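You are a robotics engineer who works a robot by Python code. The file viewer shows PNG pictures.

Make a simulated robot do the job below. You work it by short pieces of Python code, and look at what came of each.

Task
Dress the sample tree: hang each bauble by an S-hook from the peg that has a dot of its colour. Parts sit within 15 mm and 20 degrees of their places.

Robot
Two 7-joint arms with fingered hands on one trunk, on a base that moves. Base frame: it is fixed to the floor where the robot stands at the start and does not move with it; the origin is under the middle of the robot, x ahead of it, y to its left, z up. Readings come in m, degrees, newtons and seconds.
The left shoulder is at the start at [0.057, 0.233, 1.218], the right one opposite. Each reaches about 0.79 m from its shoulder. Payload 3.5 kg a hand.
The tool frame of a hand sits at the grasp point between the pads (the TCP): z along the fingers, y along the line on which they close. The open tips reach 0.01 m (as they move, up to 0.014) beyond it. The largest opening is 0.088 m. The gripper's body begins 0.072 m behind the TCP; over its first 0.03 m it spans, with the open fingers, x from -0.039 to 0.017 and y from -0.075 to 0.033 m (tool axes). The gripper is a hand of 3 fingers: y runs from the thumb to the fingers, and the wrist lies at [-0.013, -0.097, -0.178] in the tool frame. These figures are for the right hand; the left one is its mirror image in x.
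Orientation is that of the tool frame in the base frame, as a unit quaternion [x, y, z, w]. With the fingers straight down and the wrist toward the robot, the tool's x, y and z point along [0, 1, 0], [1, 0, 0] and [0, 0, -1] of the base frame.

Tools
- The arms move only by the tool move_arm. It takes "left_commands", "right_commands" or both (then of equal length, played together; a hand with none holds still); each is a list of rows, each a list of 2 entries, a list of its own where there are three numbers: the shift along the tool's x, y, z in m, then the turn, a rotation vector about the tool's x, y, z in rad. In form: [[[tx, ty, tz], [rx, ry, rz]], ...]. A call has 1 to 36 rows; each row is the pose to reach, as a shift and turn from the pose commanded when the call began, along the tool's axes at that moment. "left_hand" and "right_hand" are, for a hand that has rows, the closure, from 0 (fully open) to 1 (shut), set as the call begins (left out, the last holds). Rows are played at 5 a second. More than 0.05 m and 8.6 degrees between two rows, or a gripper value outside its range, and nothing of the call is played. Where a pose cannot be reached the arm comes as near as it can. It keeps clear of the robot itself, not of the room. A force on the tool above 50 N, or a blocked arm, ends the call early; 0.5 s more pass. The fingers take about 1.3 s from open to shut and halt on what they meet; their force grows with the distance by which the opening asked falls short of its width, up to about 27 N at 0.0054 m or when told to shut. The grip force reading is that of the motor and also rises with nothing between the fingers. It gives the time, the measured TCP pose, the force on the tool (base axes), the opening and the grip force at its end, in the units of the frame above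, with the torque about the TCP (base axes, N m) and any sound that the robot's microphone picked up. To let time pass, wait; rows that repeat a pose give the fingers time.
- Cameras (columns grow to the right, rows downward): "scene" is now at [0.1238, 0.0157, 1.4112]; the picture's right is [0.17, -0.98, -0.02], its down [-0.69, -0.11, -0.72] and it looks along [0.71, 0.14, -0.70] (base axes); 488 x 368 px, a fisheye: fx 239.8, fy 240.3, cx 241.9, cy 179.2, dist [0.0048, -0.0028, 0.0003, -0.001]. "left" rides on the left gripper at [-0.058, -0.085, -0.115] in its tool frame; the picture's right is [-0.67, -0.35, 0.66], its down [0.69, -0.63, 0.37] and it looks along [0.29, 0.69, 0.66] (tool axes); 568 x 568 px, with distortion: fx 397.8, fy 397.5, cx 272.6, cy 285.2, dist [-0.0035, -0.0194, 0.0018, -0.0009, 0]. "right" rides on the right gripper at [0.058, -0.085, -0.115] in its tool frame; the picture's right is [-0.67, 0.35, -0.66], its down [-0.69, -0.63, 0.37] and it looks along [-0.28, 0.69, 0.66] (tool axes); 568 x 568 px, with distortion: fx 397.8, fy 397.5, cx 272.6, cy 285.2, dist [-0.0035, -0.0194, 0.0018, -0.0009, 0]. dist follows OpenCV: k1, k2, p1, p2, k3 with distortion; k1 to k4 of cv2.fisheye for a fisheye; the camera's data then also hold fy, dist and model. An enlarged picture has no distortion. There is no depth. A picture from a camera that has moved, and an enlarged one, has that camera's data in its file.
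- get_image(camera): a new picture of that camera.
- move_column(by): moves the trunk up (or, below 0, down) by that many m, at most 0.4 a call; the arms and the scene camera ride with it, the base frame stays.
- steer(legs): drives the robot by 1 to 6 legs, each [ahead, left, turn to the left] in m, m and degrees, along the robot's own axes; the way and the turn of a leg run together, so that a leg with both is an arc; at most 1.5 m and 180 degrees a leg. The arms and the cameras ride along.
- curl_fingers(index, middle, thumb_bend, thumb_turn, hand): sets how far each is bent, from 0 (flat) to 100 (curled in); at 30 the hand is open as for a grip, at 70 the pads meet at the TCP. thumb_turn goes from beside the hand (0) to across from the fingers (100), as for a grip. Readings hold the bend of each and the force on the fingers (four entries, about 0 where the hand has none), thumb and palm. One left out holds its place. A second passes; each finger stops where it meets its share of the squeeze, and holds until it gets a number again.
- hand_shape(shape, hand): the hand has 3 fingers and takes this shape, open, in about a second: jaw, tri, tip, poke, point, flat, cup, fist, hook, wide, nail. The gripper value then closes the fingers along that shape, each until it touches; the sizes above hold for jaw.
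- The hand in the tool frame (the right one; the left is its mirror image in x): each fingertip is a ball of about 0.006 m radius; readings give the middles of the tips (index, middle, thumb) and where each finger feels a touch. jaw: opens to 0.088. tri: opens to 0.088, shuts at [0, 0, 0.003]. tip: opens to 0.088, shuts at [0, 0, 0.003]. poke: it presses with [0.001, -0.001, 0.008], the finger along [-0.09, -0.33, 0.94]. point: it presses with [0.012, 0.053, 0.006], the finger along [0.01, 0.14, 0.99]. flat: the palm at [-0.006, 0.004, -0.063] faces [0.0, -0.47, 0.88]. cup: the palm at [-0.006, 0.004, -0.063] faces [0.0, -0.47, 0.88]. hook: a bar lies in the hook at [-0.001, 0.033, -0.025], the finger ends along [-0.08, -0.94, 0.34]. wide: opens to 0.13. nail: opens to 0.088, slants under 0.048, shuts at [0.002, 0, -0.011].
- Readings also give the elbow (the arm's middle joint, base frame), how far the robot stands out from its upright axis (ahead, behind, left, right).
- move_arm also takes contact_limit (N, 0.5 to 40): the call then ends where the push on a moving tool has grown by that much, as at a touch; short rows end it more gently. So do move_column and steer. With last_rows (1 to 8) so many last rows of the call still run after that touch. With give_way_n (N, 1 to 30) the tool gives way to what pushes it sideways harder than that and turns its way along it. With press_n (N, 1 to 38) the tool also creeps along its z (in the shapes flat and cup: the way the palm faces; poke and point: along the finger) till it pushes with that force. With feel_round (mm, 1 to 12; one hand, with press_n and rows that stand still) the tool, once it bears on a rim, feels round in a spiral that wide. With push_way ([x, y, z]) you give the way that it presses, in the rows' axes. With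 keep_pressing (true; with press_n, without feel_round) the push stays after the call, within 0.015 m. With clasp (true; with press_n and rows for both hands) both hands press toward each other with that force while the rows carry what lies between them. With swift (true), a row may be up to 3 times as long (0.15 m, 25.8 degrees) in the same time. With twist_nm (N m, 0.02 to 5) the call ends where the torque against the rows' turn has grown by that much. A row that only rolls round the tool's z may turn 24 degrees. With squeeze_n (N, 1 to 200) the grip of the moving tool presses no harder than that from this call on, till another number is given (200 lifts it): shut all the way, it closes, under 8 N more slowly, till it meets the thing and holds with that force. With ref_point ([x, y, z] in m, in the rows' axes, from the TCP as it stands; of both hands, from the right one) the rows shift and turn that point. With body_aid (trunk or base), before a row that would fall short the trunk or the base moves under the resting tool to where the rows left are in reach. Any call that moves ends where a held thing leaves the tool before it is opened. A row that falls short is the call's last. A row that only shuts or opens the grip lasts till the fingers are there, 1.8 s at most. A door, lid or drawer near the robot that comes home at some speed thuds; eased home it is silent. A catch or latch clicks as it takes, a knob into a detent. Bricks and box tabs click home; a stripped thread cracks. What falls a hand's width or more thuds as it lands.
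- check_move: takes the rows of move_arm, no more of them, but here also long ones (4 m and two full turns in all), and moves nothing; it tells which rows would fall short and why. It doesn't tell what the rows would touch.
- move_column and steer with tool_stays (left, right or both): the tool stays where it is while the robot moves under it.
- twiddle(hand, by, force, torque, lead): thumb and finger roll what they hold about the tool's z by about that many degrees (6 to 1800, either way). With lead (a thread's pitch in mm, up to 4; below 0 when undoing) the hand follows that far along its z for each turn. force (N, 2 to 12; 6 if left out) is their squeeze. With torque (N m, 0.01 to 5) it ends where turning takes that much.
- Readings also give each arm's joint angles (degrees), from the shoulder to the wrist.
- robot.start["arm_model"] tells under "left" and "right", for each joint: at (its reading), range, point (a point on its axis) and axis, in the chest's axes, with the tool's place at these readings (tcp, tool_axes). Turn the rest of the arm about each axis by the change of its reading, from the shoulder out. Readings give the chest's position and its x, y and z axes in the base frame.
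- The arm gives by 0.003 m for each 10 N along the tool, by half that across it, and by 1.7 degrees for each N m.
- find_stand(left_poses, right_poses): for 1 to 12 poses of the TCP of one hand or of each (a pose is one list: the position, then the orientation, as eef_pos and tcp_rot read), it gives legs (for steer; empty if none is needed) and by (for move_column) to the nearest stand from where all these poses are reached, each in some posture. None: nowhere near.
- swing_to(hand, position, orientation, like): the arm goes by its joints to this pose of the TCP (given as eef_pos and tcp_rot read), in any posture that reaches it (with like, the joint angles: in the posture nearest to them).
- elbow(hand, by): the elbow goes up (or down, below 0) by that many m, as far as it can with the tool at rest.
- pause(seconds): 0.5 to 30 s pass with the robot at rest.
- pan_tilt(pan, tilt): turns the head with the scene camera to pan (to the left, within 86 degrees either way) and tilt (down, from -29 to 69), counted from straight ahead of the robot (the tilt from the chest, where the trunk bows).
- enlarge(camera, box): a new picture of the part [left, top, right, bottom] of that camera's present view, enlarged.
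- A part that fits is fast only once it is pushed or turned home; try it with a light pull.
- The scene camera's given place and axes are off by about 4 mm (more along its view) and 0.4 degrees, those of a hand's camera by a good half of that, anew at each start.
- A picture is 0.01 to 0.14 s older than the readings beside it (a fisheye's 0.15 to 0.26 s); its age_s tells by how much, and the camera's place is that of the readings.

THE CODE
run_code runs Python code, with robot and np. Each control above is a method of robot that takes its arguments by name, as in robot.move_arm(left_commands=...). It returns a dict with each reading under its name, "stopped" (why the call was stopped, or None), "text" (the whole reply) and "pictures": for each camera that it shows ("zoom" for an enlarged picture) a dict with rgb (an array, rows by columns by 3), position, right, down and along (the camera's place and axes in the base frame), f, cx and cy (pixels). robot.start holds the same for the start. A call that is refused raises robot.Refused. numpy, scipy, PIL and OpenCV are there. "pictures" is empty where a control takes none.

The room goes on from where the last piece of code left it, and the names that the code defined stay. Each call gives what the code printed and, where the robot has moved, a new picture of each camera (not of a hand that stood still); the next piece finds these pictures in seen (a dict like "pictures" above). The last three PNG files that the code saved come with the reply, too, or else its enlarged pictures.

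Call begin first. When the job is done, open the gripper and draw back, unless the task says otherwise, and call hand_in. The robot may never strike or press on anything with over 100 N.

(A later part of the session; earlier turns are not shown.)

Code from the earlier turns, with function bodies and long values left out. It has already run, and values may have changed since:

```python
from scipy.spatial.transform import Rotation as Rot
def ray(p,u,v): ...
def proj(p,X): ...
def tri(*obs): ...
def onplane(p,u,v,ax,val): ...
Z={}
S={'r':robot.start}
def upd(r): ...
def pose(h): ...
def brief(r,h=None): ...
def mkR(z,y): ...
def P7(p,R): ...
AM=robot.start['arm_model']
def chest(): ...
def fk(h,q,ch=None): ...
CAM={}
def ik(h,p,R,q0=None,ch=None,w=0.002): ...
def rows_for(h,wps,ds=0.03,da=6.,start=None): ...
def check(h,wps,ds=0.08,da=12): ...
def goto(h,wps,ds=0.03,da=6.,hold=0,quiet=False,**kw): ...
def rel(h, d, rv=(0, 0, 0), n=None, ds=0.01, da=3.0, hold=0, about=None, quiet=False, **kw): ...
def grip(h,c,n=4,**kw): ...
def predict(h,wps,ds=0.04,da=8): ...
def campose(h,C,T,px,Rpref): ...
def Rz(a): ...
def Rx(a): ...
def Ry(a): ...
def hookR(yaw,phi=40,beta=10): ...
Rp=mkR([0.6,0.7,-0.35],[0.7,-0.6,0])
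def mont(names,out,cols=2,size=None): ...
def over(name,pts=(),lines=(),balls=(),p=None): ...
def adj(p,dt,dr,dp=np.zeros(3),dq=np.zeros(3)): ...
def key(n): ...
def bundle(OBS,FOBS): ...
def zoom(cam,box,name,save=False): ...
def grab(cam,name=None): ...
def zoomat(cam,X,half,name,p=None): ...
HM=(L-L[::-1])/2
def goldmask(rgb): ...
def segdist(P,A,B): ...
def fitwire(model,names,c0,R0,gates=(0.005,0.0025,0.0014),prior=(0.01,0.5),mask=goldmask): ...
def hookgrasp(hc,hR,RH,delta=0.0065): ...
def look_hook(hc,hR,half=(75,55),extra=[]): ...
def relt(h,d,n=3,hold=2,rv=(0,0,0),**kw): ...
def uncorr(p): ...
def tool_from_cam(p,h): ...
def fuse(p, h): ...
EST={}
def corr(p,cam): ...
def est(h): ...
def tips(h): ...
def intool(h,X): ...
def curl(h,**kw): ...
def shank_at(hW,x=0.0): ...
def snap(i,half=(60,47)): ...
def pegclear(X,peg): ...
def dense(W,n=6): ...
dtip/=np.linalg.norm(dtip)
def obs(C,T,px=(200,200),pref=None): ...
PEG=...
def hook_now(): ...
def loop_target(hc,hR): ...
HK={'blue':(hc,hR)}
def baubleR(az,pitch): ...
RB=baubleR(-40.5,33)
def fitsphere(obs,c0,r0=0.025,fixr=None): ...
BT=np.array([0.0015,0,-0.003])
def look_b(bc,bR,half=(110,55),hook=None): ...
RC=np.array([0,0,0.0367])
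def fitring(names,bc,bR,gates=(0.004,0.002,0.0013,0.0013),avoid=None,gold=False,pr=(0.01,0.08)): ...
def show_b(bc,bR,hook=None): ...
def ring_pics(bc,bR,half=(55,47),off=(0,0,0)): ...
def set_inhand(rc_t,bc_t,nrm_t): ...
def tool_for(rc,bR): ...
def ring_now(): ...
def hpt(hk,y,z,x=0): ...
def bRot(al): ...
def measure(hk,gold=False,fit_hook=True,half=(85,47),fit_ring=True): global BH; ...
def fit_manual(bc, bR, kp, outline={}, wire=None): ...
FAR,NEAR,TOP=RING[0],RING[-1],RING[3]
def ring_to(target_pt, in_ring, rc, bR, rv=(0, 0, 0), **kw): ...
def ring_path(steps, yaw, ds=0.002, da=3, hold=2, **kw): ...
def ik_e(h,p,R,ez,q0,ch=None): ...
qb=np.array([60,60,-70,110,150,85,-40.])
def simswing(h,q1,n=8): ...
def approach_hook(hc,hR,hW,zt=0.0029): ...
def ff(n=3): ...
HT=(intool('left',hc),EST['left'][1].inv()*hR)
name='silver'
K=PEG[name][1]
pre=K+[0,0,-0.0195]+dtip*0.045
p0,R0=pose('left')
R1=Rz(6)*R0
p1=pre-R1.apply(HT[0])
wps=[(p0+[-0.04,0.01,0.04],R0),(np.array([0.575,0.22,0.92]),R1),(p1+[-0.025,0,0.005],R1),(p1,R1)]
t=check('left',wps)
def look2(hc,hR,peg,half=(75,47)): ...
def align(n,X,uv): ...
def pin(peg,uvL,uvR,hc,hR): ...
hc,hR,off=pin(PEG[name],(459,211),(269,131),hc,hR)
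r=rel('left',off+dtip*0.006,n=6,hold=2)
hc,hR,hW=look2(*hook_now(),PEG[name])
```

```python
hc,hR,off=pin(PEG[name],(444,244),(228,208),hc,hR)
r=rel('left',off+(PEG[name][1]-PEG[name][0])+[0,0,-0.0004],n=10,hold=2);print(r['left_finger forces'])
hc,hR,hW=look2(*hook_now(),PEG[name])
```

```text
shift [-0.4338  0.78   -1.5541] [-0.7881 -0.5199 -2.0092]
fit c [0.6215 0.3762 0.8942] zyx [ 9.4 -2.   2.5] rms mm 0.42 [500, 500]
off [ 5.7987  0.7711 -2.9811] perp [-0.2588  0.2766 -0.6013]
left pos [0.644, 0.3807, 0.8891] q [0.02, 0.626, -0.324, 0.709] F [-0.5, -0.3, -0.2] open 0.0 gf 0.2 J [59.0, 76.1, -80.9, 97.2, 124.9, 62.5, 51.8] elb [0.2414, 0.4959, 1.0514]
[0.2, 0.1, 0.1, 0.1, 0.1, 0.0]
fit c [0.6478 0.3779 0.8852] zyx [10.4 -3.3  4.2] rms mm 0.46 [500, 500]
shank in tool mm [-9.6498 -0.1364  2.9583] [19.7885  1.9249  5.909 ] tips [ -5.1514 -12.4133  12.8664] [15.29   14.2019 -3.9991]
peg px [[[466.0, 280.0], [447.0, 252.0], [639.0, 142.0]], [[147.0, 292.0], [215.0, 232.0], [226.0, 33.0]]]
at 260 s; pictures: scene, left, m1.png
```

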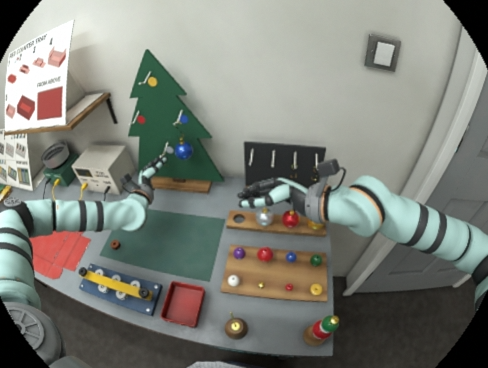

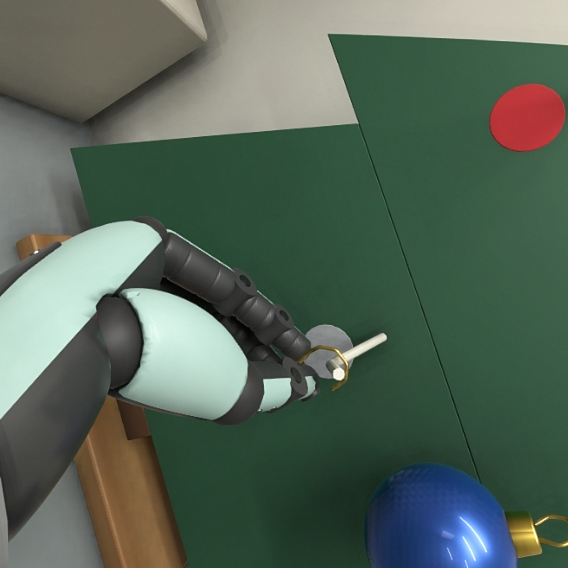

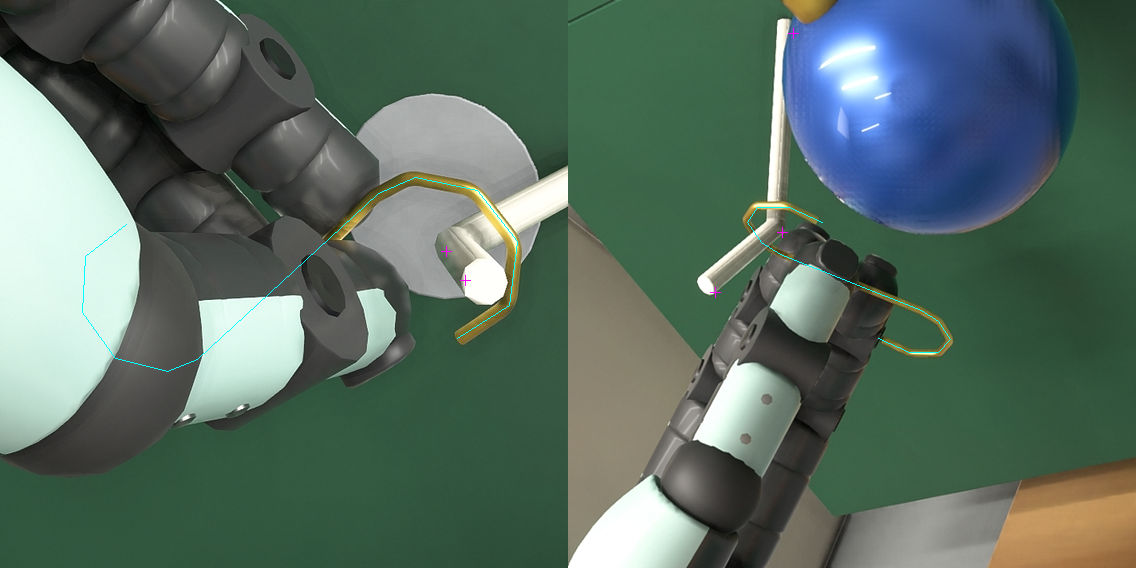

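```python
PEG['silver']=PEG['silver']+[0.0005,0,0.002]
def release_hook(name,dz):
    rel('left',[0,0,-dz],n=3,hold=1)
    curl('left',index=68,middle=68,thumb_bend=67)
    curl('left',index=64,middle=64,thumb_bend=64)
    relt('left',[0,0,-0.035],n=10)
    rel('left',[-0.02,0,0.0],n=3,quiet=True)
    upd(robot.pause(seconds=2))
    hc,hR,hW=look_hook(PEG[name][1]+[0,0,-0.0222],Rz(10),half=(75,47));HK[name]=(hc,hR)
release_hook('silver',0.0025)
```

```text
left pos [0.6436, 0.381, 0.8867] q [0.02, 0.626, -0.324, 0.709] F [0.3, 0.3, 0.5] open 0.0 gf 0.5 J [58.8, 75.9, -80.9, 96.9, 124.5, 62.5, 52.0] elb [0.2399, 0.4985, 1.0478]
{'index': 68, 'middle': 68, 'thumb_bend': 67} open 0.0027 gf 0.0 ff [0.0, 0.0, 0.1, 0.1, 0.0, 0.0] tips [[-4.9, 8.0, 2.4], [8.4, 8.1, 3.1], [-0.2, -9.3, 2.6]] bend [68.0, 68.0, 69.0, 100.0]
{'index': 64, 'middle': 64, 'thumb_bend': 64} open 0.0089 gf 0.2 ff [0.1, 0.0, 0.0, 0.0, 0.0, 0.0] tips [[-4.8, 11.8, 2.5], [9.6, 11.8, 3.3], [-0.1, -11.7, 3.7]] bend [64.0, 64.0, 66.0, 100.0]
left pos [0.6128, 0.3962, 0.8785] q [0.02, 0.626, -0.324, 0.709] F [0.2, 0.1, -0.2] open 0.0114 gf 0.0 J [54.7, 79.6, -80.9, 100.9, 120.1, 65.1, 54.2] elb [0.2201, 0.5062, 1.053]
fit c [0.6465 0.3777 0.8829] zyx [9.2 0.1 2.4] rms mm 0.40 [500, 500]
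shank in tool mm [-9.5793 10.1809 54.3296] [20.0037 10.4242 56.4166] tips [-5.5616 -2.3139 64.1718] [15.986  22.919  46.5744]
at 269 s; pictures: scene, left, m1.png
```

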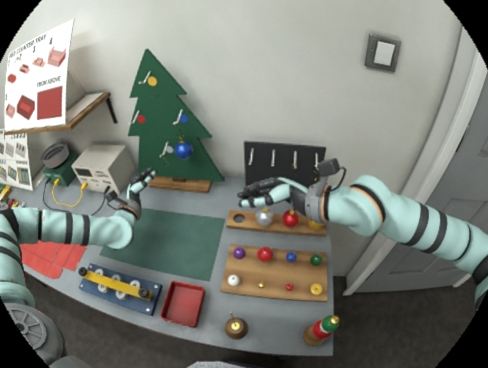

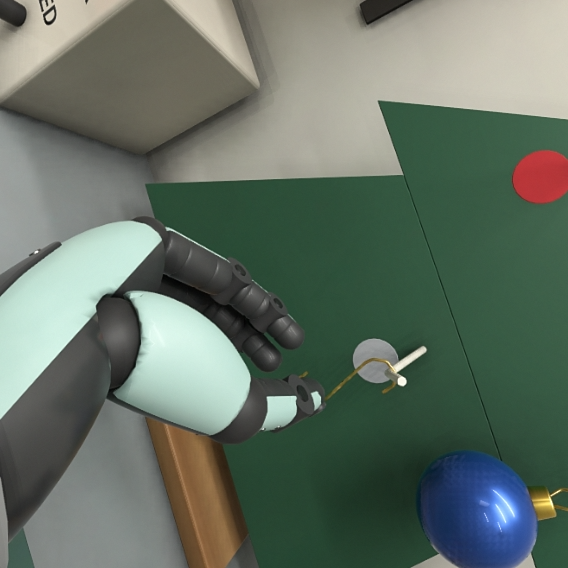

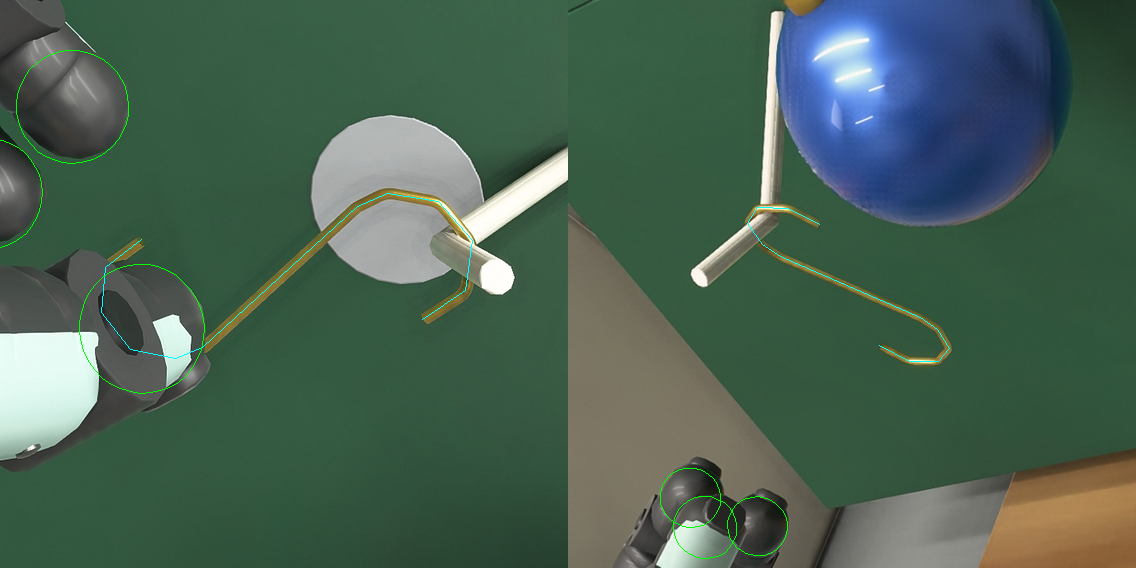

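```python
obs([0.60,-0.22,1.04],[0.589,0.074,0.78],px=(170,220))
p0,R0=pose('left')
goto('left',[(np.array([0.54,0.34,0.93]),R0),(np.array([0.54,0.26,1.02]),R0)],ds=0.02)
pF=np.array([0.53,0.19,0.93])
qf=np.array([70,55,-85,120,-32,-92,150.])
for ez in (1.0,1.05):
    q1,pts,e=ik_e('left',pF,RB,ez,qf);print(q1.round(),e);simswing('left',q1)
```

```text
right pos [0.5528, -0.1407, 0.9169] q [-0.611, -0.473, -0.011, 0.635] F [0.2, 0.2, -0.5] open 0.0076 gf 0.1 J [74.1, 58.4, -60.9, 72.5, -70.4, 84.0, -156.6] elb [0.327, -0.4239, 1.0506]
 err mm [ 2.443  -0.0226 -0.391 ] deg 0.46
left pos [0.5406, 0.2608, 1.019] q [0.02, 0.626, -0.324, 0.709] F [-0.5, -1.2, 0.4] open 0.0114 gf 0.0 J [67.9, 84.8, -75.3, 139.5, 135.2, 96.2, 13.7] elb [0.2276, 0.5038, 1.1023]
 err mm [ 0.6  0.8 -1. ] deg 0.00
[ 47.  67. -45. 137.  37. -94. 175.] 4.847649232711582e-06
tcp [0.537 0.26  1.022] cam [0.395 0.267 1.081] wr [0.335 0.255 1.008] elb [0.23  0.505 1.102]
tcp [0.515 0.171 1.07 ] cam [0.381 0.245 1.092] wr [0.337 0.247 1.008] elb [0.235 0.503 1.09 ]
tcp [0.462 0.098 1.085] cam [0.37  0.221 1.097] wr [0.339 0.24  1.009] elb [0.239 0.5   1.078]
tcp [0.405 0.049 1.062] cam [0.36  0.194 1.093] wr [0.341 0.234 1.009] elb [0.241 0.498 1.066]
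tcp [0.371 0.028 1.011] cam [0.354 0.165 1.08 ] wr [0.342 0.229 1.01 ] elb [0.243 0.495 1.053]
tcp [0.374 0.034 0.95 ] cam [0.357 0.142 1.058] wr [0.344 0.224 1.012] elb [0.244 0.492 1.04 ]
tcp [0.414 0.065 0.904] cam [0.375 0.133 1.036] wr [0.345 0.221 1.013] elb [0.244 0.489 1.027]
tcp [0.476 0.119 0.894] cam [0.403 0.143 1.028] wr [0.347 0.219 1.015] elb [0.242 0.486 1.013]
tcp [0.53 0.19 0.93] cam [0.425 0.167 1.041] wr [0.348 0.218 1.016] elb [0.24  0.483 1.   ]
[ 60.  74. -60. 137.  37. -92. 185.] 4.405794896646887e-06
tcp [0.537 0.26  1.022] cam [0.395 0.267 1.081] wr [0.335 0.255 1.008] elb [0.23  0.505 1.102]
tcp [0.515 0.174 1.069] cam [0.382 0.248 1.093] wr [0.337 0.249 1.009] elb [0.234 0.503 1.096]
tcp [0.464 0.102 1.081] cam [0.372 0.225 1.096] wr [0.339 0.244 1.009] elb [0.238 0.501 1.089]
tcp [0.408 0.053 1.055] cam [0.365 0.197 1.092] wr [0.341 0.239 1.01 ] elb [0.241 0.499 1.083]
tcp [0.373 0.034 1.   ] cam [0.361 0.168 1.076] wr [0.342 0.235 1.011] elb [0.245 0.497 1.077]
tcp [0.374 0.045 0.936] cam [0.365 0.146 1.052] wr [0.344 0.23  1.012] elb [0.248 0.495 1.07 ]
tcp [0.412 0.079 0.89 ] cam [0.382 0.139 1.029] wr [0.345 0.226 1.014] elb [0.25  0.492 1.064]
tcp [0.474 0.131 0.885] cam [0.407 0.148 1.023] wr [0.347 0.222 1.015] elb [0.253 0.49  1.057]
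tcp [0.53 0.19 0.93] cam [0.425 0.167 1.041] wr [0.348 0.218 1.016] elb [0.255 0.487 1.05 ]
at 275 s; pictures: scene, right, left
```

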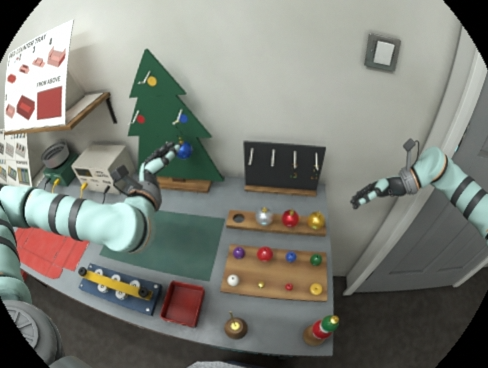

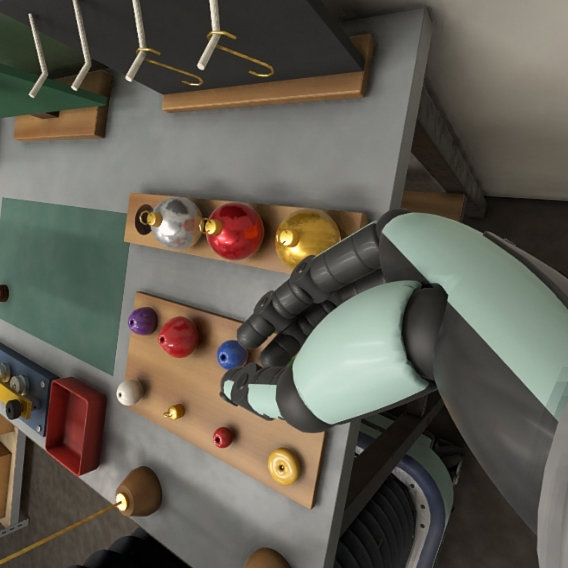

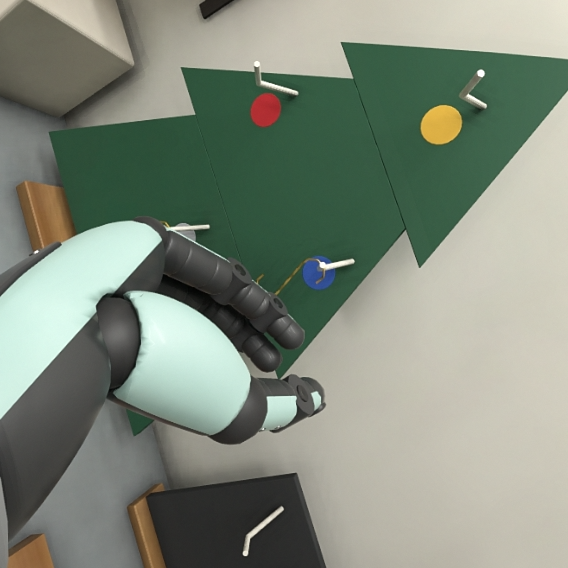

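```python
def row(lbl,p,R,q0,ezs=(0.9,0.95,1.0,1.1,1.2),ch=None):
    out=[]
    for ez in ezs:
        q,pts,e=ik_e('left',p,R,ez,q0,ch);out.append('%.2f:%s'%(pts[3][2],np.round(q[3:]).astype(int).tolist()))
    print(lbl,' '.join(out))
qf=np.array([60,55,-75,110,37,-92,170.])
for y,x in [(0.074,0.589),(0.004,0.594),(-0.066,0.6)]:
    row('pick %.2f'%y,np.array([x,y,0.773])-RB.apply(BT),RB,qf)
for name in ['silver','red','gold']:
    v9=PEG[name][1]+[0,0,-0.048]
    for al in [45,0]:
        p,R=tool_for(v9,Rz(14)*Rx(al));row('%s %d'%(name,al),p,R,np.array([60,70,-65,110,40,-80,120.]))
print('base shifted left')
cp,cR=chest()
for dy in (0.12,0.2):
  for name in ['silver','red','gold']:
    v9=PEG[name][1]+[0,0,-0.048]
    for al in [45,0]:
        p,R=tool_for(v9,Rz(14)*Rx(al));row('%.2f %s %d'%(dy,name,al),p,R,qb,ch=(cp+[-0.08*dy,dy,0],cR))
```

```text
pick 0.07 0.90:[101, 10, -84, 179] 0.95:[101, 17, -88, 194] 1.00:[101, 24, -89, 208] 1.10:[100, 37, -86, 239] 1.14:[99, 45, -73, 268]
pick 0.00 0.90:[92, 13, -90, 183] 0.95:[92, 22, -92, 198] 1.00:[92, 31, -93, 211] 1.10:[91, 47, -84, 239] 1.14:[91, 55, -66, 260]
pick -0.07 0.90:[79, 12, -90, 183] 0.95:[79, 25, -93, 198] 1.00:[79, 36, -92, 211] 1.10:[78, 57, -76, 237] 1.12:[78, 66, -59, 248]
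silver 45 0.90:[94, 11, -79, 110] 0.95:[95, 18, -81, 125] 1.00:[95, 23, -82, 138] 1.10:[96, 32, -79, 164] 1.19:[94, 41, -63, 207]
silver 0 0.90:[93, 26, -54, 127] 0.95:[93, 24, -51, 144] 1.00:[94, 21, -49, 161] 1.10:[94, 11, -47, 200] 1.18:[93, 3, -53, 264]
red 45 0.90:[98, 23, -81, 82] 0.95:[98, 29, -80, 98] 1.00:[98, 33, -78, 110] 1.10:[100, 37, -72, 132] 1.20:[99, 35, -62, 157]
red 0 0.90:[95, 47, -70, 102] 0.95:[95, 49, -61, 115] 1.00:[95, 48, -53, 126] 1.10:[96, 39, -39, 153] 1.20:[96, 10, -30, 201]
gold 45 0.91:[104, 12, -101, 59] 0.95:[104, 36, -108, 92] 1.00:[104, 45, -106, 105] 1.10:[105, 55, -96, 123] 1.20:[106, 57, -81, 137]
gold 0 0.90:[104, 41, -107, 97] 0.95:[103, 56, -94, 121] 1.00:[103, 59, -84, 130] 1.10:[104, 61, -66, 144] 1.20:[105, 55, -48, 160]
base shifted left
0.12 silver 45 0.90:[95, 134, 98, -115] 0.95:[95, 142, 101, -103] 1.00:[95, 150, 102, -92] 1.10:[95, 170, 96, -64] 1.19:[94, 205, 66, -12]
0.12 silver 0 0.90:[97, 160, 70, -70] 0.95:[97, 164, 70, -55] 1.00:[98, 166, 69, -40] 1.10:[98, 170, 65, -9] 1.19:[96, 175, 56, 49]
0.12 red 45 0.90:[103, 139, 99, -140] 0.95:[104, 147, 101, -127] 1.00:[104, 155, 101, -114] 1.10:[105, 169, 95, -90] 1.20:[105, 183, 83, -62]
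0.12 red 0 0.90:[104, 171, 80, -100] 0.95:[104, 177, 76, -83] 1.00:[105, 182, 71, -69] 1.10:[106, 185, 61, -41] 1.20:[105, 182, 51, -7]
0.12 gold 45 0.91:[104, 111, 106, -179] 0.95:[104, 126, 124, -161] 1.00:[104, 139, 125, -146] 1.10:[105, 163, 117, -119] 1.20:[106, 185, 102, -92]
0.12 gold 0 0.90:[107, 142, 111, -136] 0.95:[107, 162, 107, -109] 1.00:[108, 173, 100, -93] 1.10:[109, 190, 85, -66] 1.20:[109, 201, 69, -41]
0.20 silver 45 0.90:[89, 127, 107, -116] 0.95:[90, 137, 111, -105] 1.00:[90, 148, 112, -93] 1.10:[90, 175, 102, -65] 1.18:[89, 219, 66, -19]
0.20 silver 0 0.90:[94, 153, 80, -67] 0.95:[95, 158, 80, -53] 1.00:[95, 163, 79, -40] 1.10:[95, 175, 74, -10] 1.18:[94, 190, 55, 45]
0.20 red 45 0.90:[102, 128, 109, -141] 0.95:[102, 137, 114, -129] 1.00:[103, 146, 114, -117] 1.10:[103, 165, 107, -92] 1.20:[103, 186, 93, -64]
0.20 red 0 0.90:[105, 160, 89, -94] 0.95:[105, 167, 86, -79] 1.00:[106, 172, 83, -66] 1.10:[107, 181, 74, -40] 1.20:[106, 186, 62, -9]
0.20 gold 45 0.92:[99, 101, 108, -173] 0.95:[99, 113, 129, -163] 1.00:[99, 125, 135, -151] 1.10:[100, 154, 129, -123] 1.20:[100, 183, 112, -94]
0.20 gold 0 0.90:[105, 127, 110, -138] 0.95:[105, 149, 114, -109] 1.00:[105, 162, 110, -92] 1.10:[106, 182, 96, -65] 1.20:[106, 198, 80, -40]
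at 275 s; pictures: none, as the robot has not moved
```

```python
ch0=(np.array(robot.start['chest position']),np.array(robot.start['chest axes']).T)
def chm(ch,dx=0,dy=0,turn=0):
    Q=Rz(turn).as_matrix();return (Q@ch[0]+[dx,dy,0],Q@ch[1])
def sweep(p,R,ch):
    # elbow heights for which all joints are in range
    ok=[];q=qb.copy();rg=np.array(AM['left']['range'])
    for ez in np.arange(1.1,0.83,-0.03):
        q,pts,e=ik_e('left',p,R,ez,q,ch)
        if e<0.05 and abs(pts[3][2]-ez)<0.01 and (q>rg[:,0]+3).all() and (q<rg[:,1]-3).all(): ok.append(round(ez,2))
    return (min(ok),max(ok)) if ok else None
for lbl,ch in [('now',chest()),('up',ch0),('up,left .1',chm(ch0,-0.008,0.1)),('up,left .2',chm(ch0,-0.016,0.2))]:
    for yaw in (14,25,35):
        out=[]
        for name in ['silver','red','gold']:
            v9=PEG[name][1]+[0,0,-0.048]
            out.append((name,[sweep(*tool_for(v9,Rz(yaw)*Rx(al)),ch) for al in (45,0)]))
        print(lbl,yaw,str(out).replace('np.float64',''))
```

```text
now 14 [('silver', [((0.83), (1.04)), None]), ('red', [((0.86), (0.92)), None]), ('gold', [((0.95), (1.01)), None])]
now 25 [('silver', [((0.83), (1.04)), ((0.83), (0.86))]), ('red', [((0.86), (1.01)), None]), ('gold', [((0.95), (1.07)), ((0.89), (0.92))])]
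now 35 [('silver', [((0.83), (1.04)), ((0.83), (0.95))]), ('red', [((0.86), (1.04)), ((0.86), (0.89))]), ('gold', [((0.95), (1.1)), ((0.92), (0.98))])]
up 14 [('silver', [((0.95), (1.1)), ((1.07), (1.1))]), ('red', [((0.95), (1.07)), None]), ('gold', [((0.98), (1.1)), None])]
up 25 [('silver', [((0.95), (1.07)), ((0.95), (1.04))]), ('red', [((0.95), (1.1)), None]), ('gold', [((0.98), (1.1)), ((0.98), (0.98))])]
up 35 [('silver', [((0.95), (1.07)), ((0.95), (1.04))]), ('red', [((0.98), (1.1)), ((0.95), (1.01))]), ('gold', [((1.01), (1.1)), ((0.98), (1.07))])]
up,left .1 14 [('silver', [((0.95), (1.07)), ((0.95), (1.07))]), ('red', [((0.95), (1.1)), None]), ('gold', [((0.98), (1.1)), ((0.98), (0.98))])]
up,left .1 25 [('silver', [((0.95), (1.07)), ((0.95), (1.04))]), ('red', [((0.95), (1.1)), ((0.95), (1.01))]), ('gold', [((0.98), (1.1)), ((0.98), (1.07))])]
up,left .1 35 [('silver', [((0.98), (1.07)), ((0.95), (1.04))]), ('red', [((0.98), (1.1)), ((0.95), (1.07))]), ('gold', [((1.01), (1.1)), ((0.98), (1.1))])]
up,left .2 14 [('silver', [((0.95), (1.07)), ((0.95), (1.04))]), ('red', [((0.95), (1.1)), ((0.95), (0.98))]), ('gold', [((1.01), (1.1)), ((0.98), (1.04))])]
up,left .2 25 [('silver', [((0.98), (1.04)), ((0.95), (1.04))]), ('red', [((0.98), (1.1)), ((0.95), (1.07))]), ('gold', [((1.01), (1.1)), ((0.98), (1.1))])]
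up,left .2 35 [('silver', [((1.01), (1.04)), ((0.98), (1.04))]), ('red', [((0.98), (1.1)), ((0.95), (1.07))]), ('gold', [((1.04), (1.1)), ((1.01), (1.1))])]
at 275 s; pictures: none, as the robot has not moved
```

```python
RB=baubleR(-30.5,33)
for y,x in [(0.074,0.589),(0.004,0.594),(-0.066,0.6)]:
    p=np.array([x,y,0.773])-RB.apply(BT);print(sweep(p,RB,chest()))
    q,pts,e=ik_e('left',p,RB,0.97,qb);print(q.round(),pts[3].round(3),pts[5].round(3),'spike %.3f topper %.3f'%tuple(segdist(np.array([[0.286,0.081,0.89],[0.302,-0.094,0.886]]),pts[[1,3]],pts[[3,5]])))
B0=np.array([0.5887,0.0747,0.7732])
wps=[(np.array([0.57,0.16,0.93]),RB),(B0-RB.apply([0,0,0.05])+[0,0,0.04],RB)]
print(check('left',wps+[(B0-RB.apply([0,0,0.04]),RB),(B0,RB)]));predict('left',wps,ds=0.05,da=12)
```

```text
(np.float64(0.83), np.float64(1.04))
[ 71.  35. -88.  98. 146. 103. -33.] [0.353 0.327 0.97 ] [0.408 0.068 0.859] spike 0.118 topper 0.196
(np.float64(0.83), np.float64(1.01))
[ 76.  23. -90.  88. 149. 106. -33.] [0.368 0.259 0.97 ] [ 0.413 -0.002  0.859] spike 0.112 topper 0.147
(np.float64(0.83), np.float64(0.98))
[ 80.  10. -91.  73. 154. 103. -33.] [0.365 0.187 0.97 ] [ 0.419 -0.072  0.859] spike 0.107 topper 0.122
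every row is in reach
left fingertips at the last pose, as now bent (base frame): [[0.6, 0.082, 0.777], [0.594, 0.085, 0.765], [0.585, 0.061, 0.772]]
[ 71.  82. -77. 138. 141.  95.   4.] e0.00 elb [0.246 0.497 1.098] wr [0.344 0.242 1.008]
[ 75.  78. -79. 137. 147.  97.  -7.] e0.00 elb [0.265 0.485 1.097] wr [0.351 0.225 1.011]
[ 79.  74. -82. 134. 152. 100. -18.] e0.00 elb [0.286 0.469 1.097] wr [0.361 0.205 1.014]
[ 83.  69. -84. 131. 157. 103. -28.] e0.00 elb [0.308 0.449 1.099] wr [0.373 0.182 1.016]
[ 87.  63. -86. 127. 162. 107. -39.] e0.00 elb [0.33  0.425 1.1  ] wr [0.386 0.156 1.016]
[ 85.  57. -89. 125. 157. 111. -37.] e0.00 elb [0.345 0.404 1.08 ] wr [0.381 0.134 0.986]
[ 84.  51. -92. 122. 152. 114. -36.] e0.00 elb [0.357 0.381 1.06 ] wr [0.375 0.113 0.957]
[ 82.  45. -95. 118. 148. 116. -35.] e0.00 elb [0.365 0.357 1.038] wr [0.369 0.092 0.927]
at 275 s; pictures: scene
```

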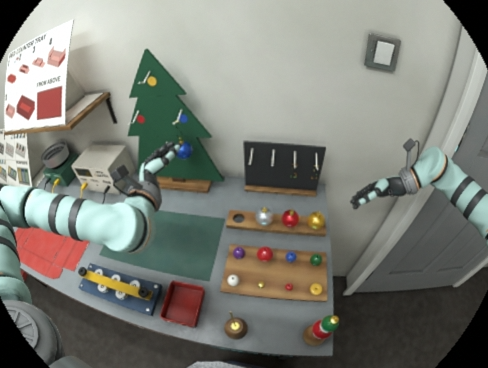

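```python
wps=[(np.array([0.58,0.16,0.92]),RB),(B0-RB.apply([0,0,0.035])+[0,0,0.04],RB)]
r=goto('left',wps,ds=0.016,da=4,hold=2)
upd(robot.hand_shape(shape='jaw',hand='left'));grip('left',0.28,n=5)
look_b(B0,Rz(4.5),half=(100,47))
```

```text
left pos [0.5646, 0.0884, 0.8331] q [0.228, 0.847, -0.126, 0.464] F [0.5, 1.3, 0.1] open 0.0114 gf 0.2 J [81.9, 43.1, -94.1, 114.5, 148.4, 115.2, -33.9] elb [0.3678, 0.3495, 1.0322]
 err mm [ 1.1918 -1.198   0.8376] deg 0.56
left open 0.0643 gf 0.0 ff [0.0, 0.1, 0.0, 0.1, 0.0, 0.0] tips [[-0.0054, 0.0384, 0.0025], [0.0085, 0.0386, 0.004], [0.0003, -0.0384, 0.0027]] bend [41.0, 41.0, 41.0, 99.0] None
at 282 s; pictures: scene, left, m1.png
```

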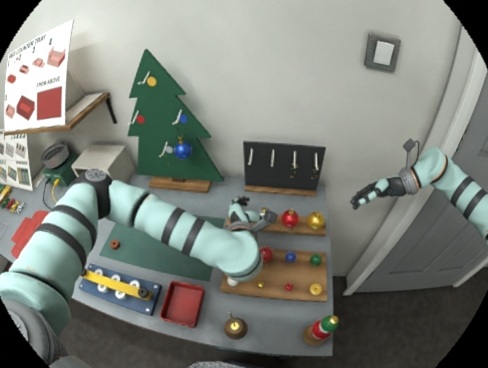

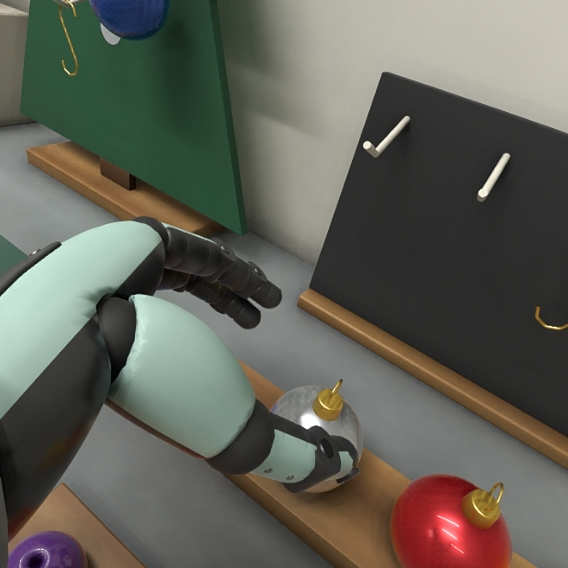

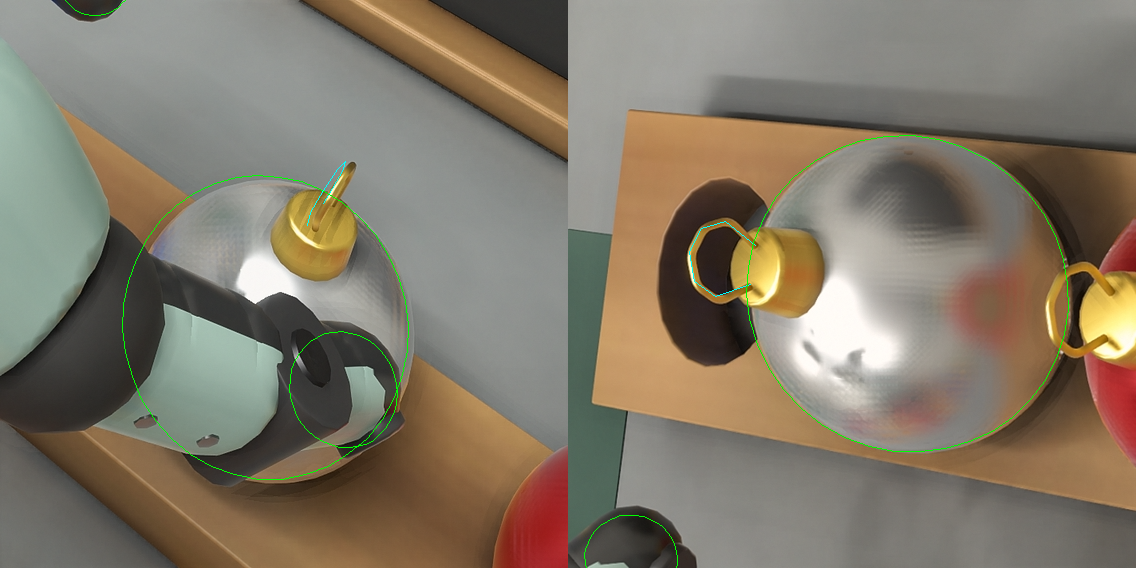

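```python
bc=B0+[0,-0.0008,0]
def to_ball(bc):
    tg=bc-RB.apply(BT);rows=rows_for('left',[(tg-RB.apply([0,0,0.018])+[0,0,0.008],RB),(tg,RB)],0.007,3,start=est('left'));rows+=[rows[-1]]*2
    r=upd(robot.move_arm(left_commands=rows,contact_limit=4));brief(r,'left')
    look_b(bc,Rz(4.5));print(intool('left',bc)*1000)
to_ball(bc)
```

```text
left pos [0.59, 0.072, 0.7734] q [0.23, 0.848, -0.123, 0.461] F [0.0, -0.2, -0.2] open 0.0643 gf 0.1 J [76.5, 35.3, -94.5, 99.2, 148.8, 105.2, -28.8] elb [0.3635, 0.3194, 0.9898]
[ 1.1634  0.8245 -1.391 ]
at 286 s; pictures: scene, left, m1.png
```

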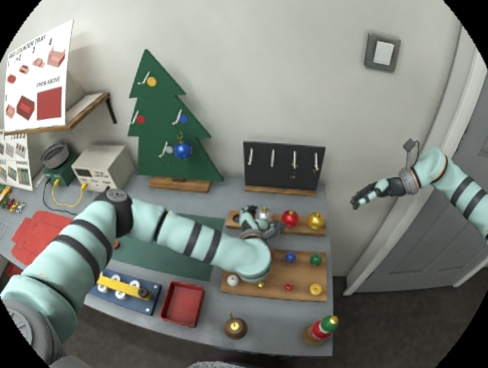

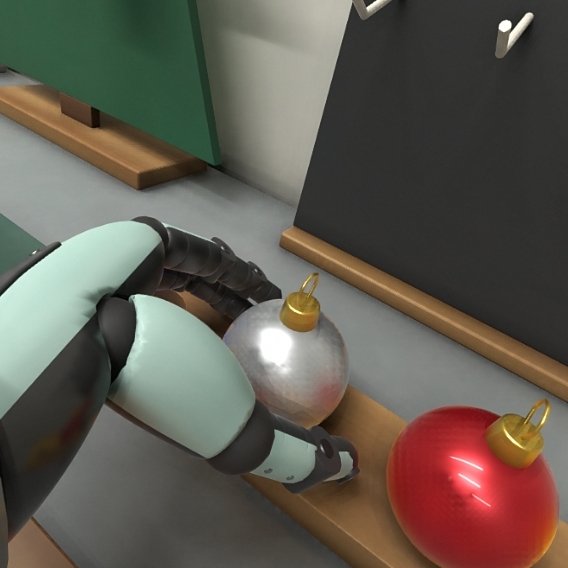

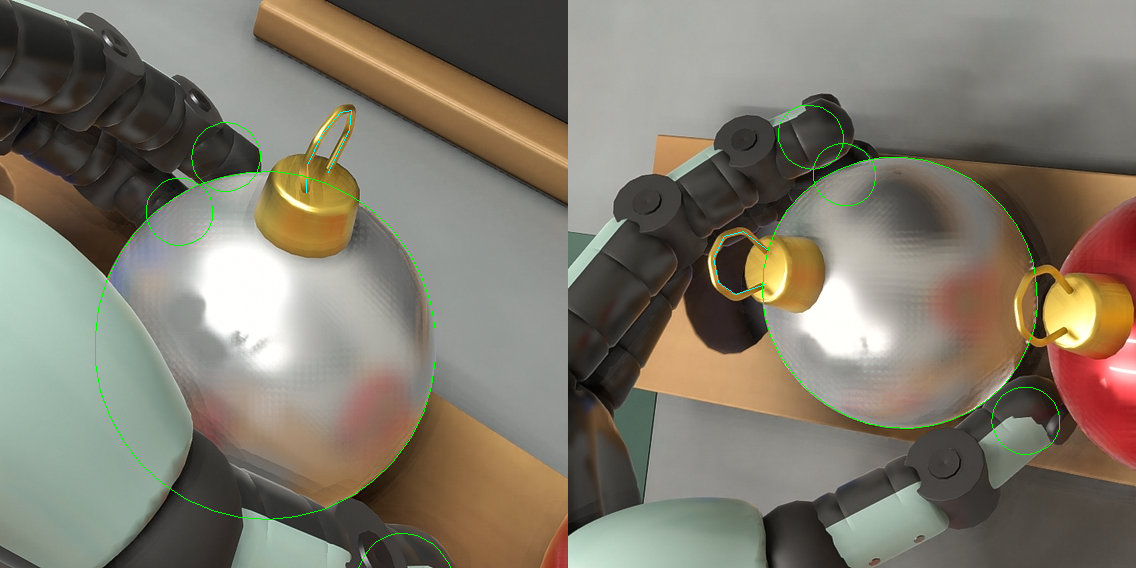

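```python
def take_ball(bc):
    r=grip('left',1.0,n=12,squeeze_n=4);print([l for l in r['text'].split('\n') if 'touch' in l or 'sound' in l])
    rel('left',[0,0,0.03],n=6,hold=3);print(S['r']['left_finger forces'],S['r']['left_opening'])
    b=bc+[0,0,0.03]+RB.apply([0,0,-0.002]);ring_pics(b,Rz(4.5),half=(75,47),off=(0,0,-0.012));show_b(b,Rz(4.5));return b
bc=take_ball(bc)
```

```text
left open 0.0434 gf 4.8 ff [2.5, 1.5, 0.0, 0.0, 3.8, 0.1] tips [[-0.0049, 0.0271, 0.0026], [0.0092, 0.0256, 0.0033], [-0.0001, -0.0306, 0.003]] bend [51.0, 52.0, 50.0, 100.0] None
['left_touch: [[-0.0053, 0.023, 0.0017], [0.0078, 0.0215, 0.0018], [0.0005, -0.0249, 0.0009]]']
left pos [0.5916, 0.0717, 0.8028] q [0.23, 0.848, -0.123, 0.461] F [0.6, 0.6, -0.1] open 0.0434 gf 4.4 J [76.8, 37.6, -90.3, 103.3, 148.7, 108.0, -34.2] elb [0.3611, 0.3285, 0.9984]
[2.4, 1.4, 0.0, 0.0, 3.9, 0.0] 0.0434
at 291 s; pictures: scene, left, m1.png
```

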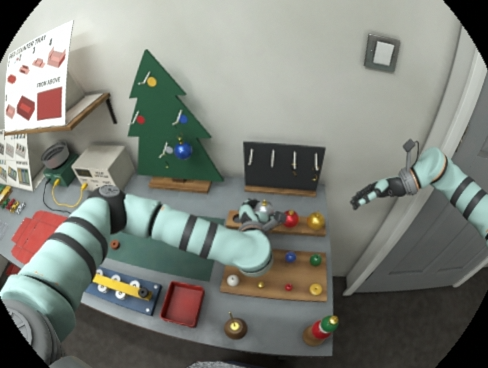

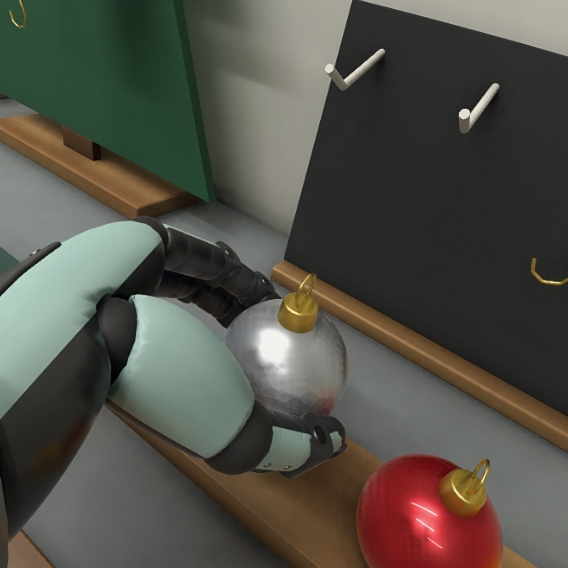

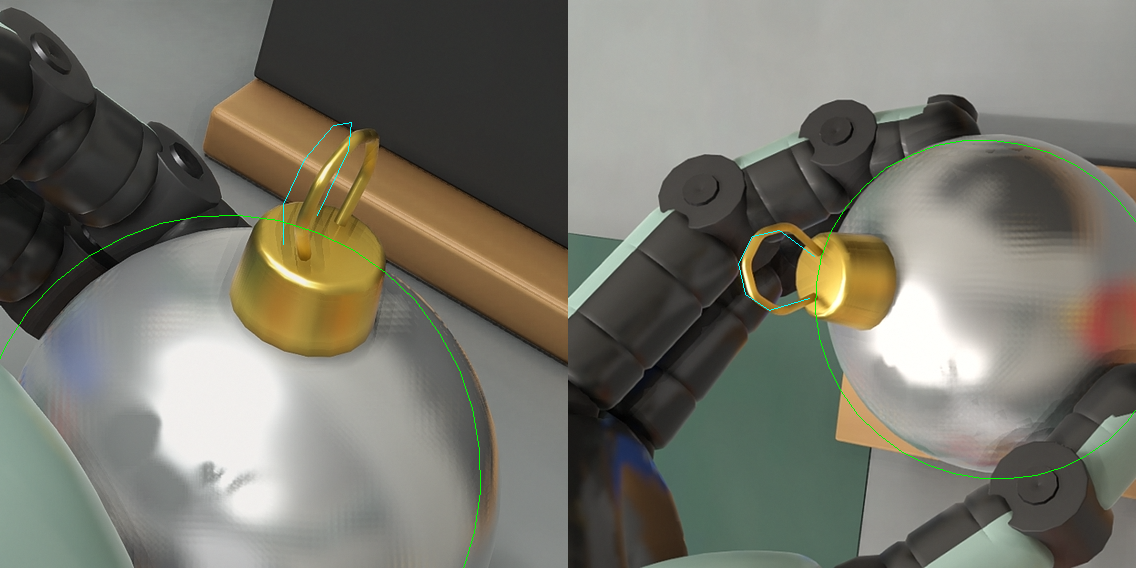

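```python
bc,bR=fit_manual(bc,Rz(4.5),[('L',NEAR,304,256),('L',FAR,341,224),('R',NEAR,249,297),('R',FAR,251,255)],
  outline={'L':[(497,440),(200,232),(60,305)],'R':[(430,133),(380,462),(275,210)]},wire={'L':[(370,135),(325,180),(362,180)],'R':[(178,270),(207,229),(214,311)]})
rc=bc+bR.apply(RC);BH=(intool('left',rc),EST['left'][1].inv()*bR);print(BH[0]*1000,intool('left',bc)*1000);show_b(bc,bR)
p0,R0=pose('left')
r=goto('left',[(p0+[0,0.02,0.04],R0),(np.array([0.57,0.26,0.85]),R0)],ds=0.014,hold=1)
r=upd(robot.move_column(by=0.10,contact_limit=10));brief(r);print(r['chest position'],r['left_finger forces'])
```

```text
ball [0.5885 0.0729 0.8047] zyx [ 6.1 -1.6  0.2] res [ 0.9 -1.1 -0.6 -1.   0.3  0.2  1.1  0.1 -0.6 -1.6  0.1  0.3 -0.1  1.2  0.7  0.4  1.   0.4  1.7  0.6]
[-30.2683  -0.7403 -24.4255] [ 0.0964 -0.1723 -3.8208]
left pos [0.5709, 0.2604, 0.8491] q [0.23, 0.848, -0.124, 0.462] F [0.4, 0.4, 0.3] open 0.0431 gf 4.2 J [68.7, 74.3, -85.1, 122.6, 154.5, 84.7, -26.4] elb [0.2654, 0.4831, 1.0681]
 err mm [ 0.9  0.4 -0.9] deg 0.15
left pos [0.5705, 0.2606, 0.9504] q [0.231, 0.848, -0.123, 0.46] F [-0.4, 0.2, 1.3] open 0.0427 gf 3.6 J [43.6, 63.4, -58.3, 113.2, 156.9, 78.6, -43.6] elb [0.2046, 0.4749, 1.0995]
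right pos [0.5512, -0.141, 1.0187] q [-0.611, -0.473, -0.01, 0.635] F [0.4, 0.0, -0.6] open 0.0076 gf 0.0 J [70.3, 47.8, -60.3, 56.2, -75.8, 92.2, -164.8] elb [0.3137, -0.3855, 1.1493]
[-0.0, -0.0003, 1.2002] [2.6, 1.5, 0.1, 0.0, 3.8, 0.1]
at 301 s; pictures: scene, right, left, m1.png
```

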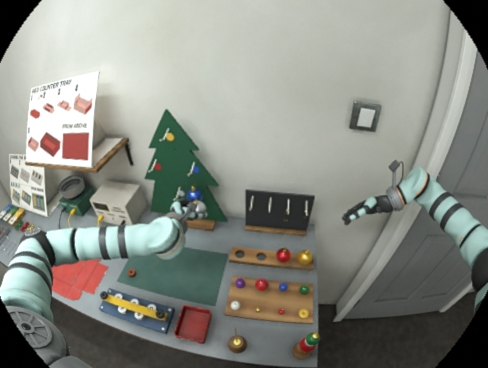

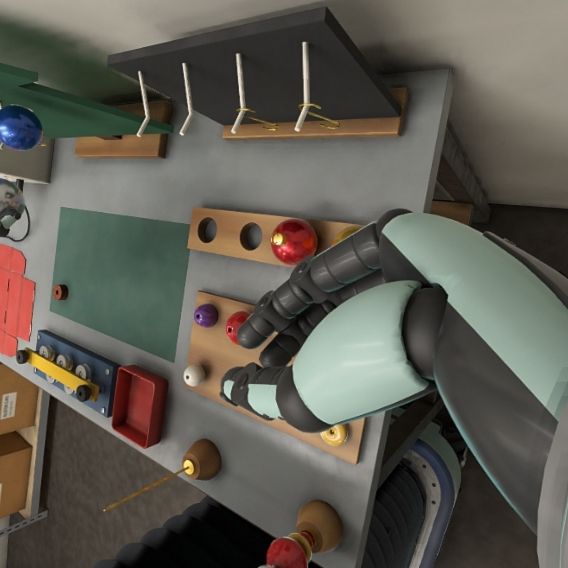

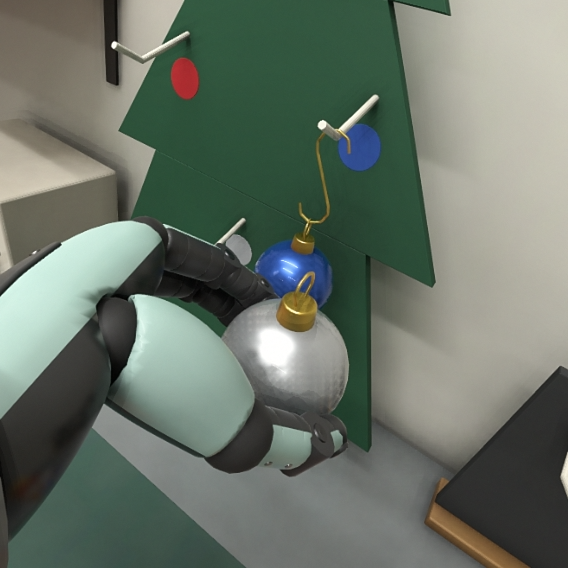

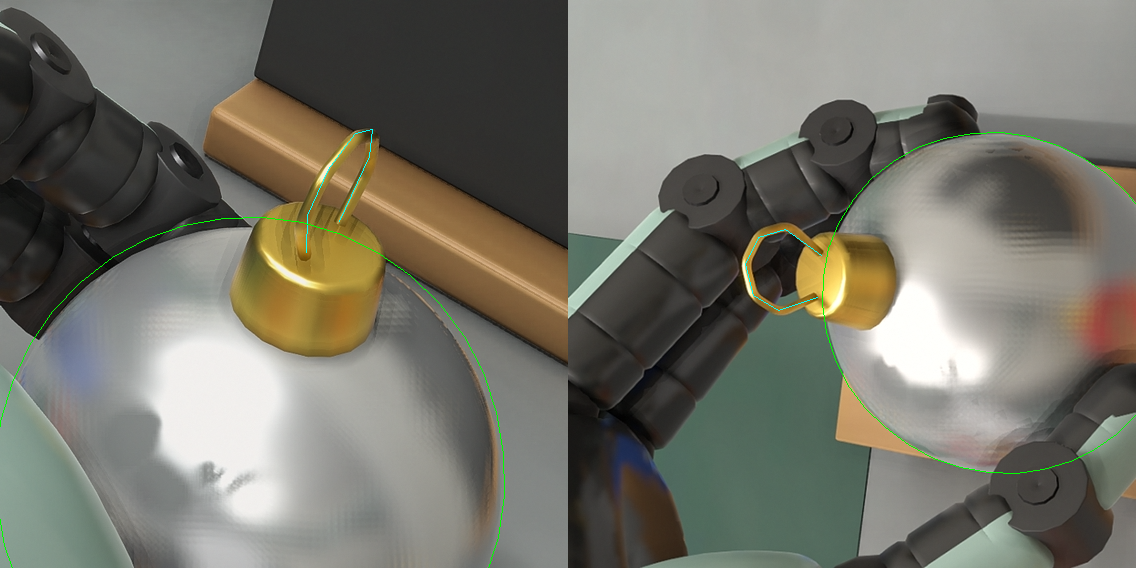

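```python
def obs(C,T,px=(200,200),prefs=None):
    best=None;q0=np.array(S['r']['right_joint angles'])
    for roll in (0,15,30,45,-15):
        d=np.array(T,float)-C;d/=np.linalg.norm(d)
        p,R=campose('right',np.array(C,float),T,px,Rot.from_rotvec(d*np.radians(roll))*Rp)
        t=check('right',[(p,R)],ds=0.04,da=8)
        if t.startswith('every row'):
            print('roll',roll);return goto('right',(p,R),ds=0.02,da=4,hold=1)
    print('NO OBS',t)
name='silver';hk=HK[name];YAW=23.
def plan_ball(hk):
    tipw=hk[1].apply(HM[-1])+hk[0];v9=hk[1].apply(HM[-3])+hk[0]
    pA,RA=tool_for(tipw+bRot(45).apply([0,0.02,0]),bRot(45));return tipw,pA,RA,[(pA,RA),tool_for(tipw,bRot(45)),tool_for(v9,bRot(22)),tool_for(v9+[0,0,-0.004],bRot(0))]
tipw,pA,RA,rest=plan_ball(hk);print(pA,pA+RA.apply(CAM['left'][0]))
wps=[(np.array([0.56,0.34,0.89]),tool_for(tipw,bRot(25))[1]),(pA+[-0.05,0,0],RA)]
t=check('left',wps+rest,ds=0.03,da=8);print(t);predict('left',wps+rest,ds=0.05,da=15)
```

```text
[0.6317 0.4249 0.852 ] [0.5796 0.2923 0.9114]
every row is in reach
left fingertips at the last pose, as now bent (base frame): [[0.661, 0.403, 0.816], [0.653, 0.404, 0.804], [0.644, 0.348, 0.813]]
[ 45.  62. -62. 110. 153.  88. -50.] e0.00 elb [0.217 0.469 1.098] wr [0.389 0.252 1.022]
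[ 47.  60. -66. 107. 148.  98. -56.] e0.00 elb [0.225 0.461 1.095] wr [0.395 0.248 1.002]
[ 49.  58. -71. 101. 143. 106. -61.] e0.00 elb [0.235 0.451 1.09 ] wr [0.403 0.246 0.979]
[ 49.  57. -73.  93. 143. 102. -65.] e0.00 elb [0.235 0.449 1.088] wr [0.42  0.275 0.954]
[ 49.  56. -76.  83. 143.  97. -68.] e0.00 elb [0.238 0.443 1.082] wr [0.436 0.305 0.927]
[ 51.  52. -75.  76. 145.  92. -68.] e0.00 elb [0.25  0.429 1.077] wr [0.461 0.305 0.927]
[ 52.  48. -73.  68. 147.  86. -67.] e0.00 elb [0.263 0.411 1.073] wr [0.486 0.305 0.927]
[ 53.  45. -74.  64. 147.  86. -66.] e0.00 elb [0.269 0.395 1.062] wr [0.492 0.292 0.913]
[ 50.  45. -69.  65. 149.  79. -57.] e0.00 elb [0.262 0.399 1.056] wr [0.489 0.296 0.913]
[ 48.  45. -65.  65. 151.  72. -47.] e0.00 elb [0.253 0.402 1.048] wr [0.485 0.302 0.911]
[ 45.  45. -61.  65. 153.  65. -38.] e0.00 elb [0.244 0.406 1.041] wr [0.481 0.311 0.91 ]
[ 42.  45. -56.  65. 154.  57. -28.] e0.00 elb [0.235 0.408 1.033] wr [0.477 0.321 0.906]
at 301 s; pictures: scene
```

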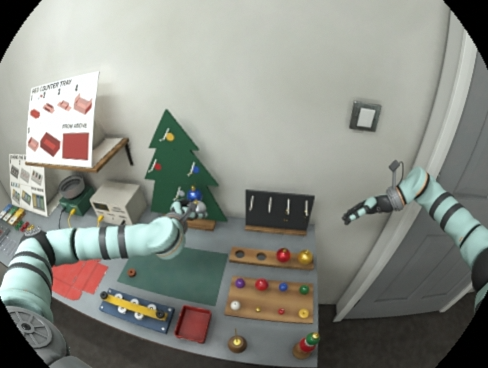

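```python
r=goto('left',wps,ds=0.012,da=3,hold=1);print(r['left_finger forces'],r['left_opening'])
obs([0.53,-0.08,1.02],tipw,px=(190,210))
r=goto('left',(pA+[-0.012,0,0],RA),ds=0.008,hold=2)
hk,rc,bR=measure(hk,fit_ring=False,half=(85,47))
```

```text
left pos [0.5812, 0.4247, 0.8515] q [0.247, 0.902, 0.238, 0.261] F [-0.7, 1.0, 0.4] open 0.0423 gf 3.9 J [48.7, 56.4, -75.1, 84.4, 142.2, 97.2, -68.7] elb [0.2367, 0.4489, 1.0798]
 err mm [-0.5291 -0.2007 -0.4989] deg 0.21
[2.1, 1.3, 0.0, 0.1, 3.5, 0.1] 0.0423
roll 15
right pos [0.5179, 0.0508, 0.9357] q [-0.489, -0.472, -0.217, 0.701] F [0.5, -0.8, -0.4] open 0.0076 gf 0.0 J [49.2, 24.1, -46.4, 63.9, -67.9, 53.8, -164.8] elb [0.2765, -0.3075, 1.0128]
 err mm [ 1.2152  1.304  -1.4297] deg 0.12
left pos [0.6193, 0.4257, 0.8509] q [0.247, 0.903, 0.237, 0.262] F [-0.3, 0.1, 0.1] open 0.0427 gf 4.1 J [50.9, 50.8, -72.6, 73.2, 145.5, 89.5, -68.5] elb [0.2514, 0.4258, 1.0715]
 err mm [-0.4291  0.7993 -1.0989] deg 0.16
fit c [0.6491 0.3835 0.8795] zyx [9.7 0.9 1.2] rms mm 0.48 [500, 500]
hook wire in ring frame mm (x across, y along hole, z up):
[[ 11.6537 -36.9886   4.5266]
 [ 12.9472 -34.7244  -1.1684]
 [ 14.3715 -28.6668  -3.4964]
 [ 15.0416 -22.3983  -0.8102]]
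at 310 s; pictures: scene, right, left, m1.png
```

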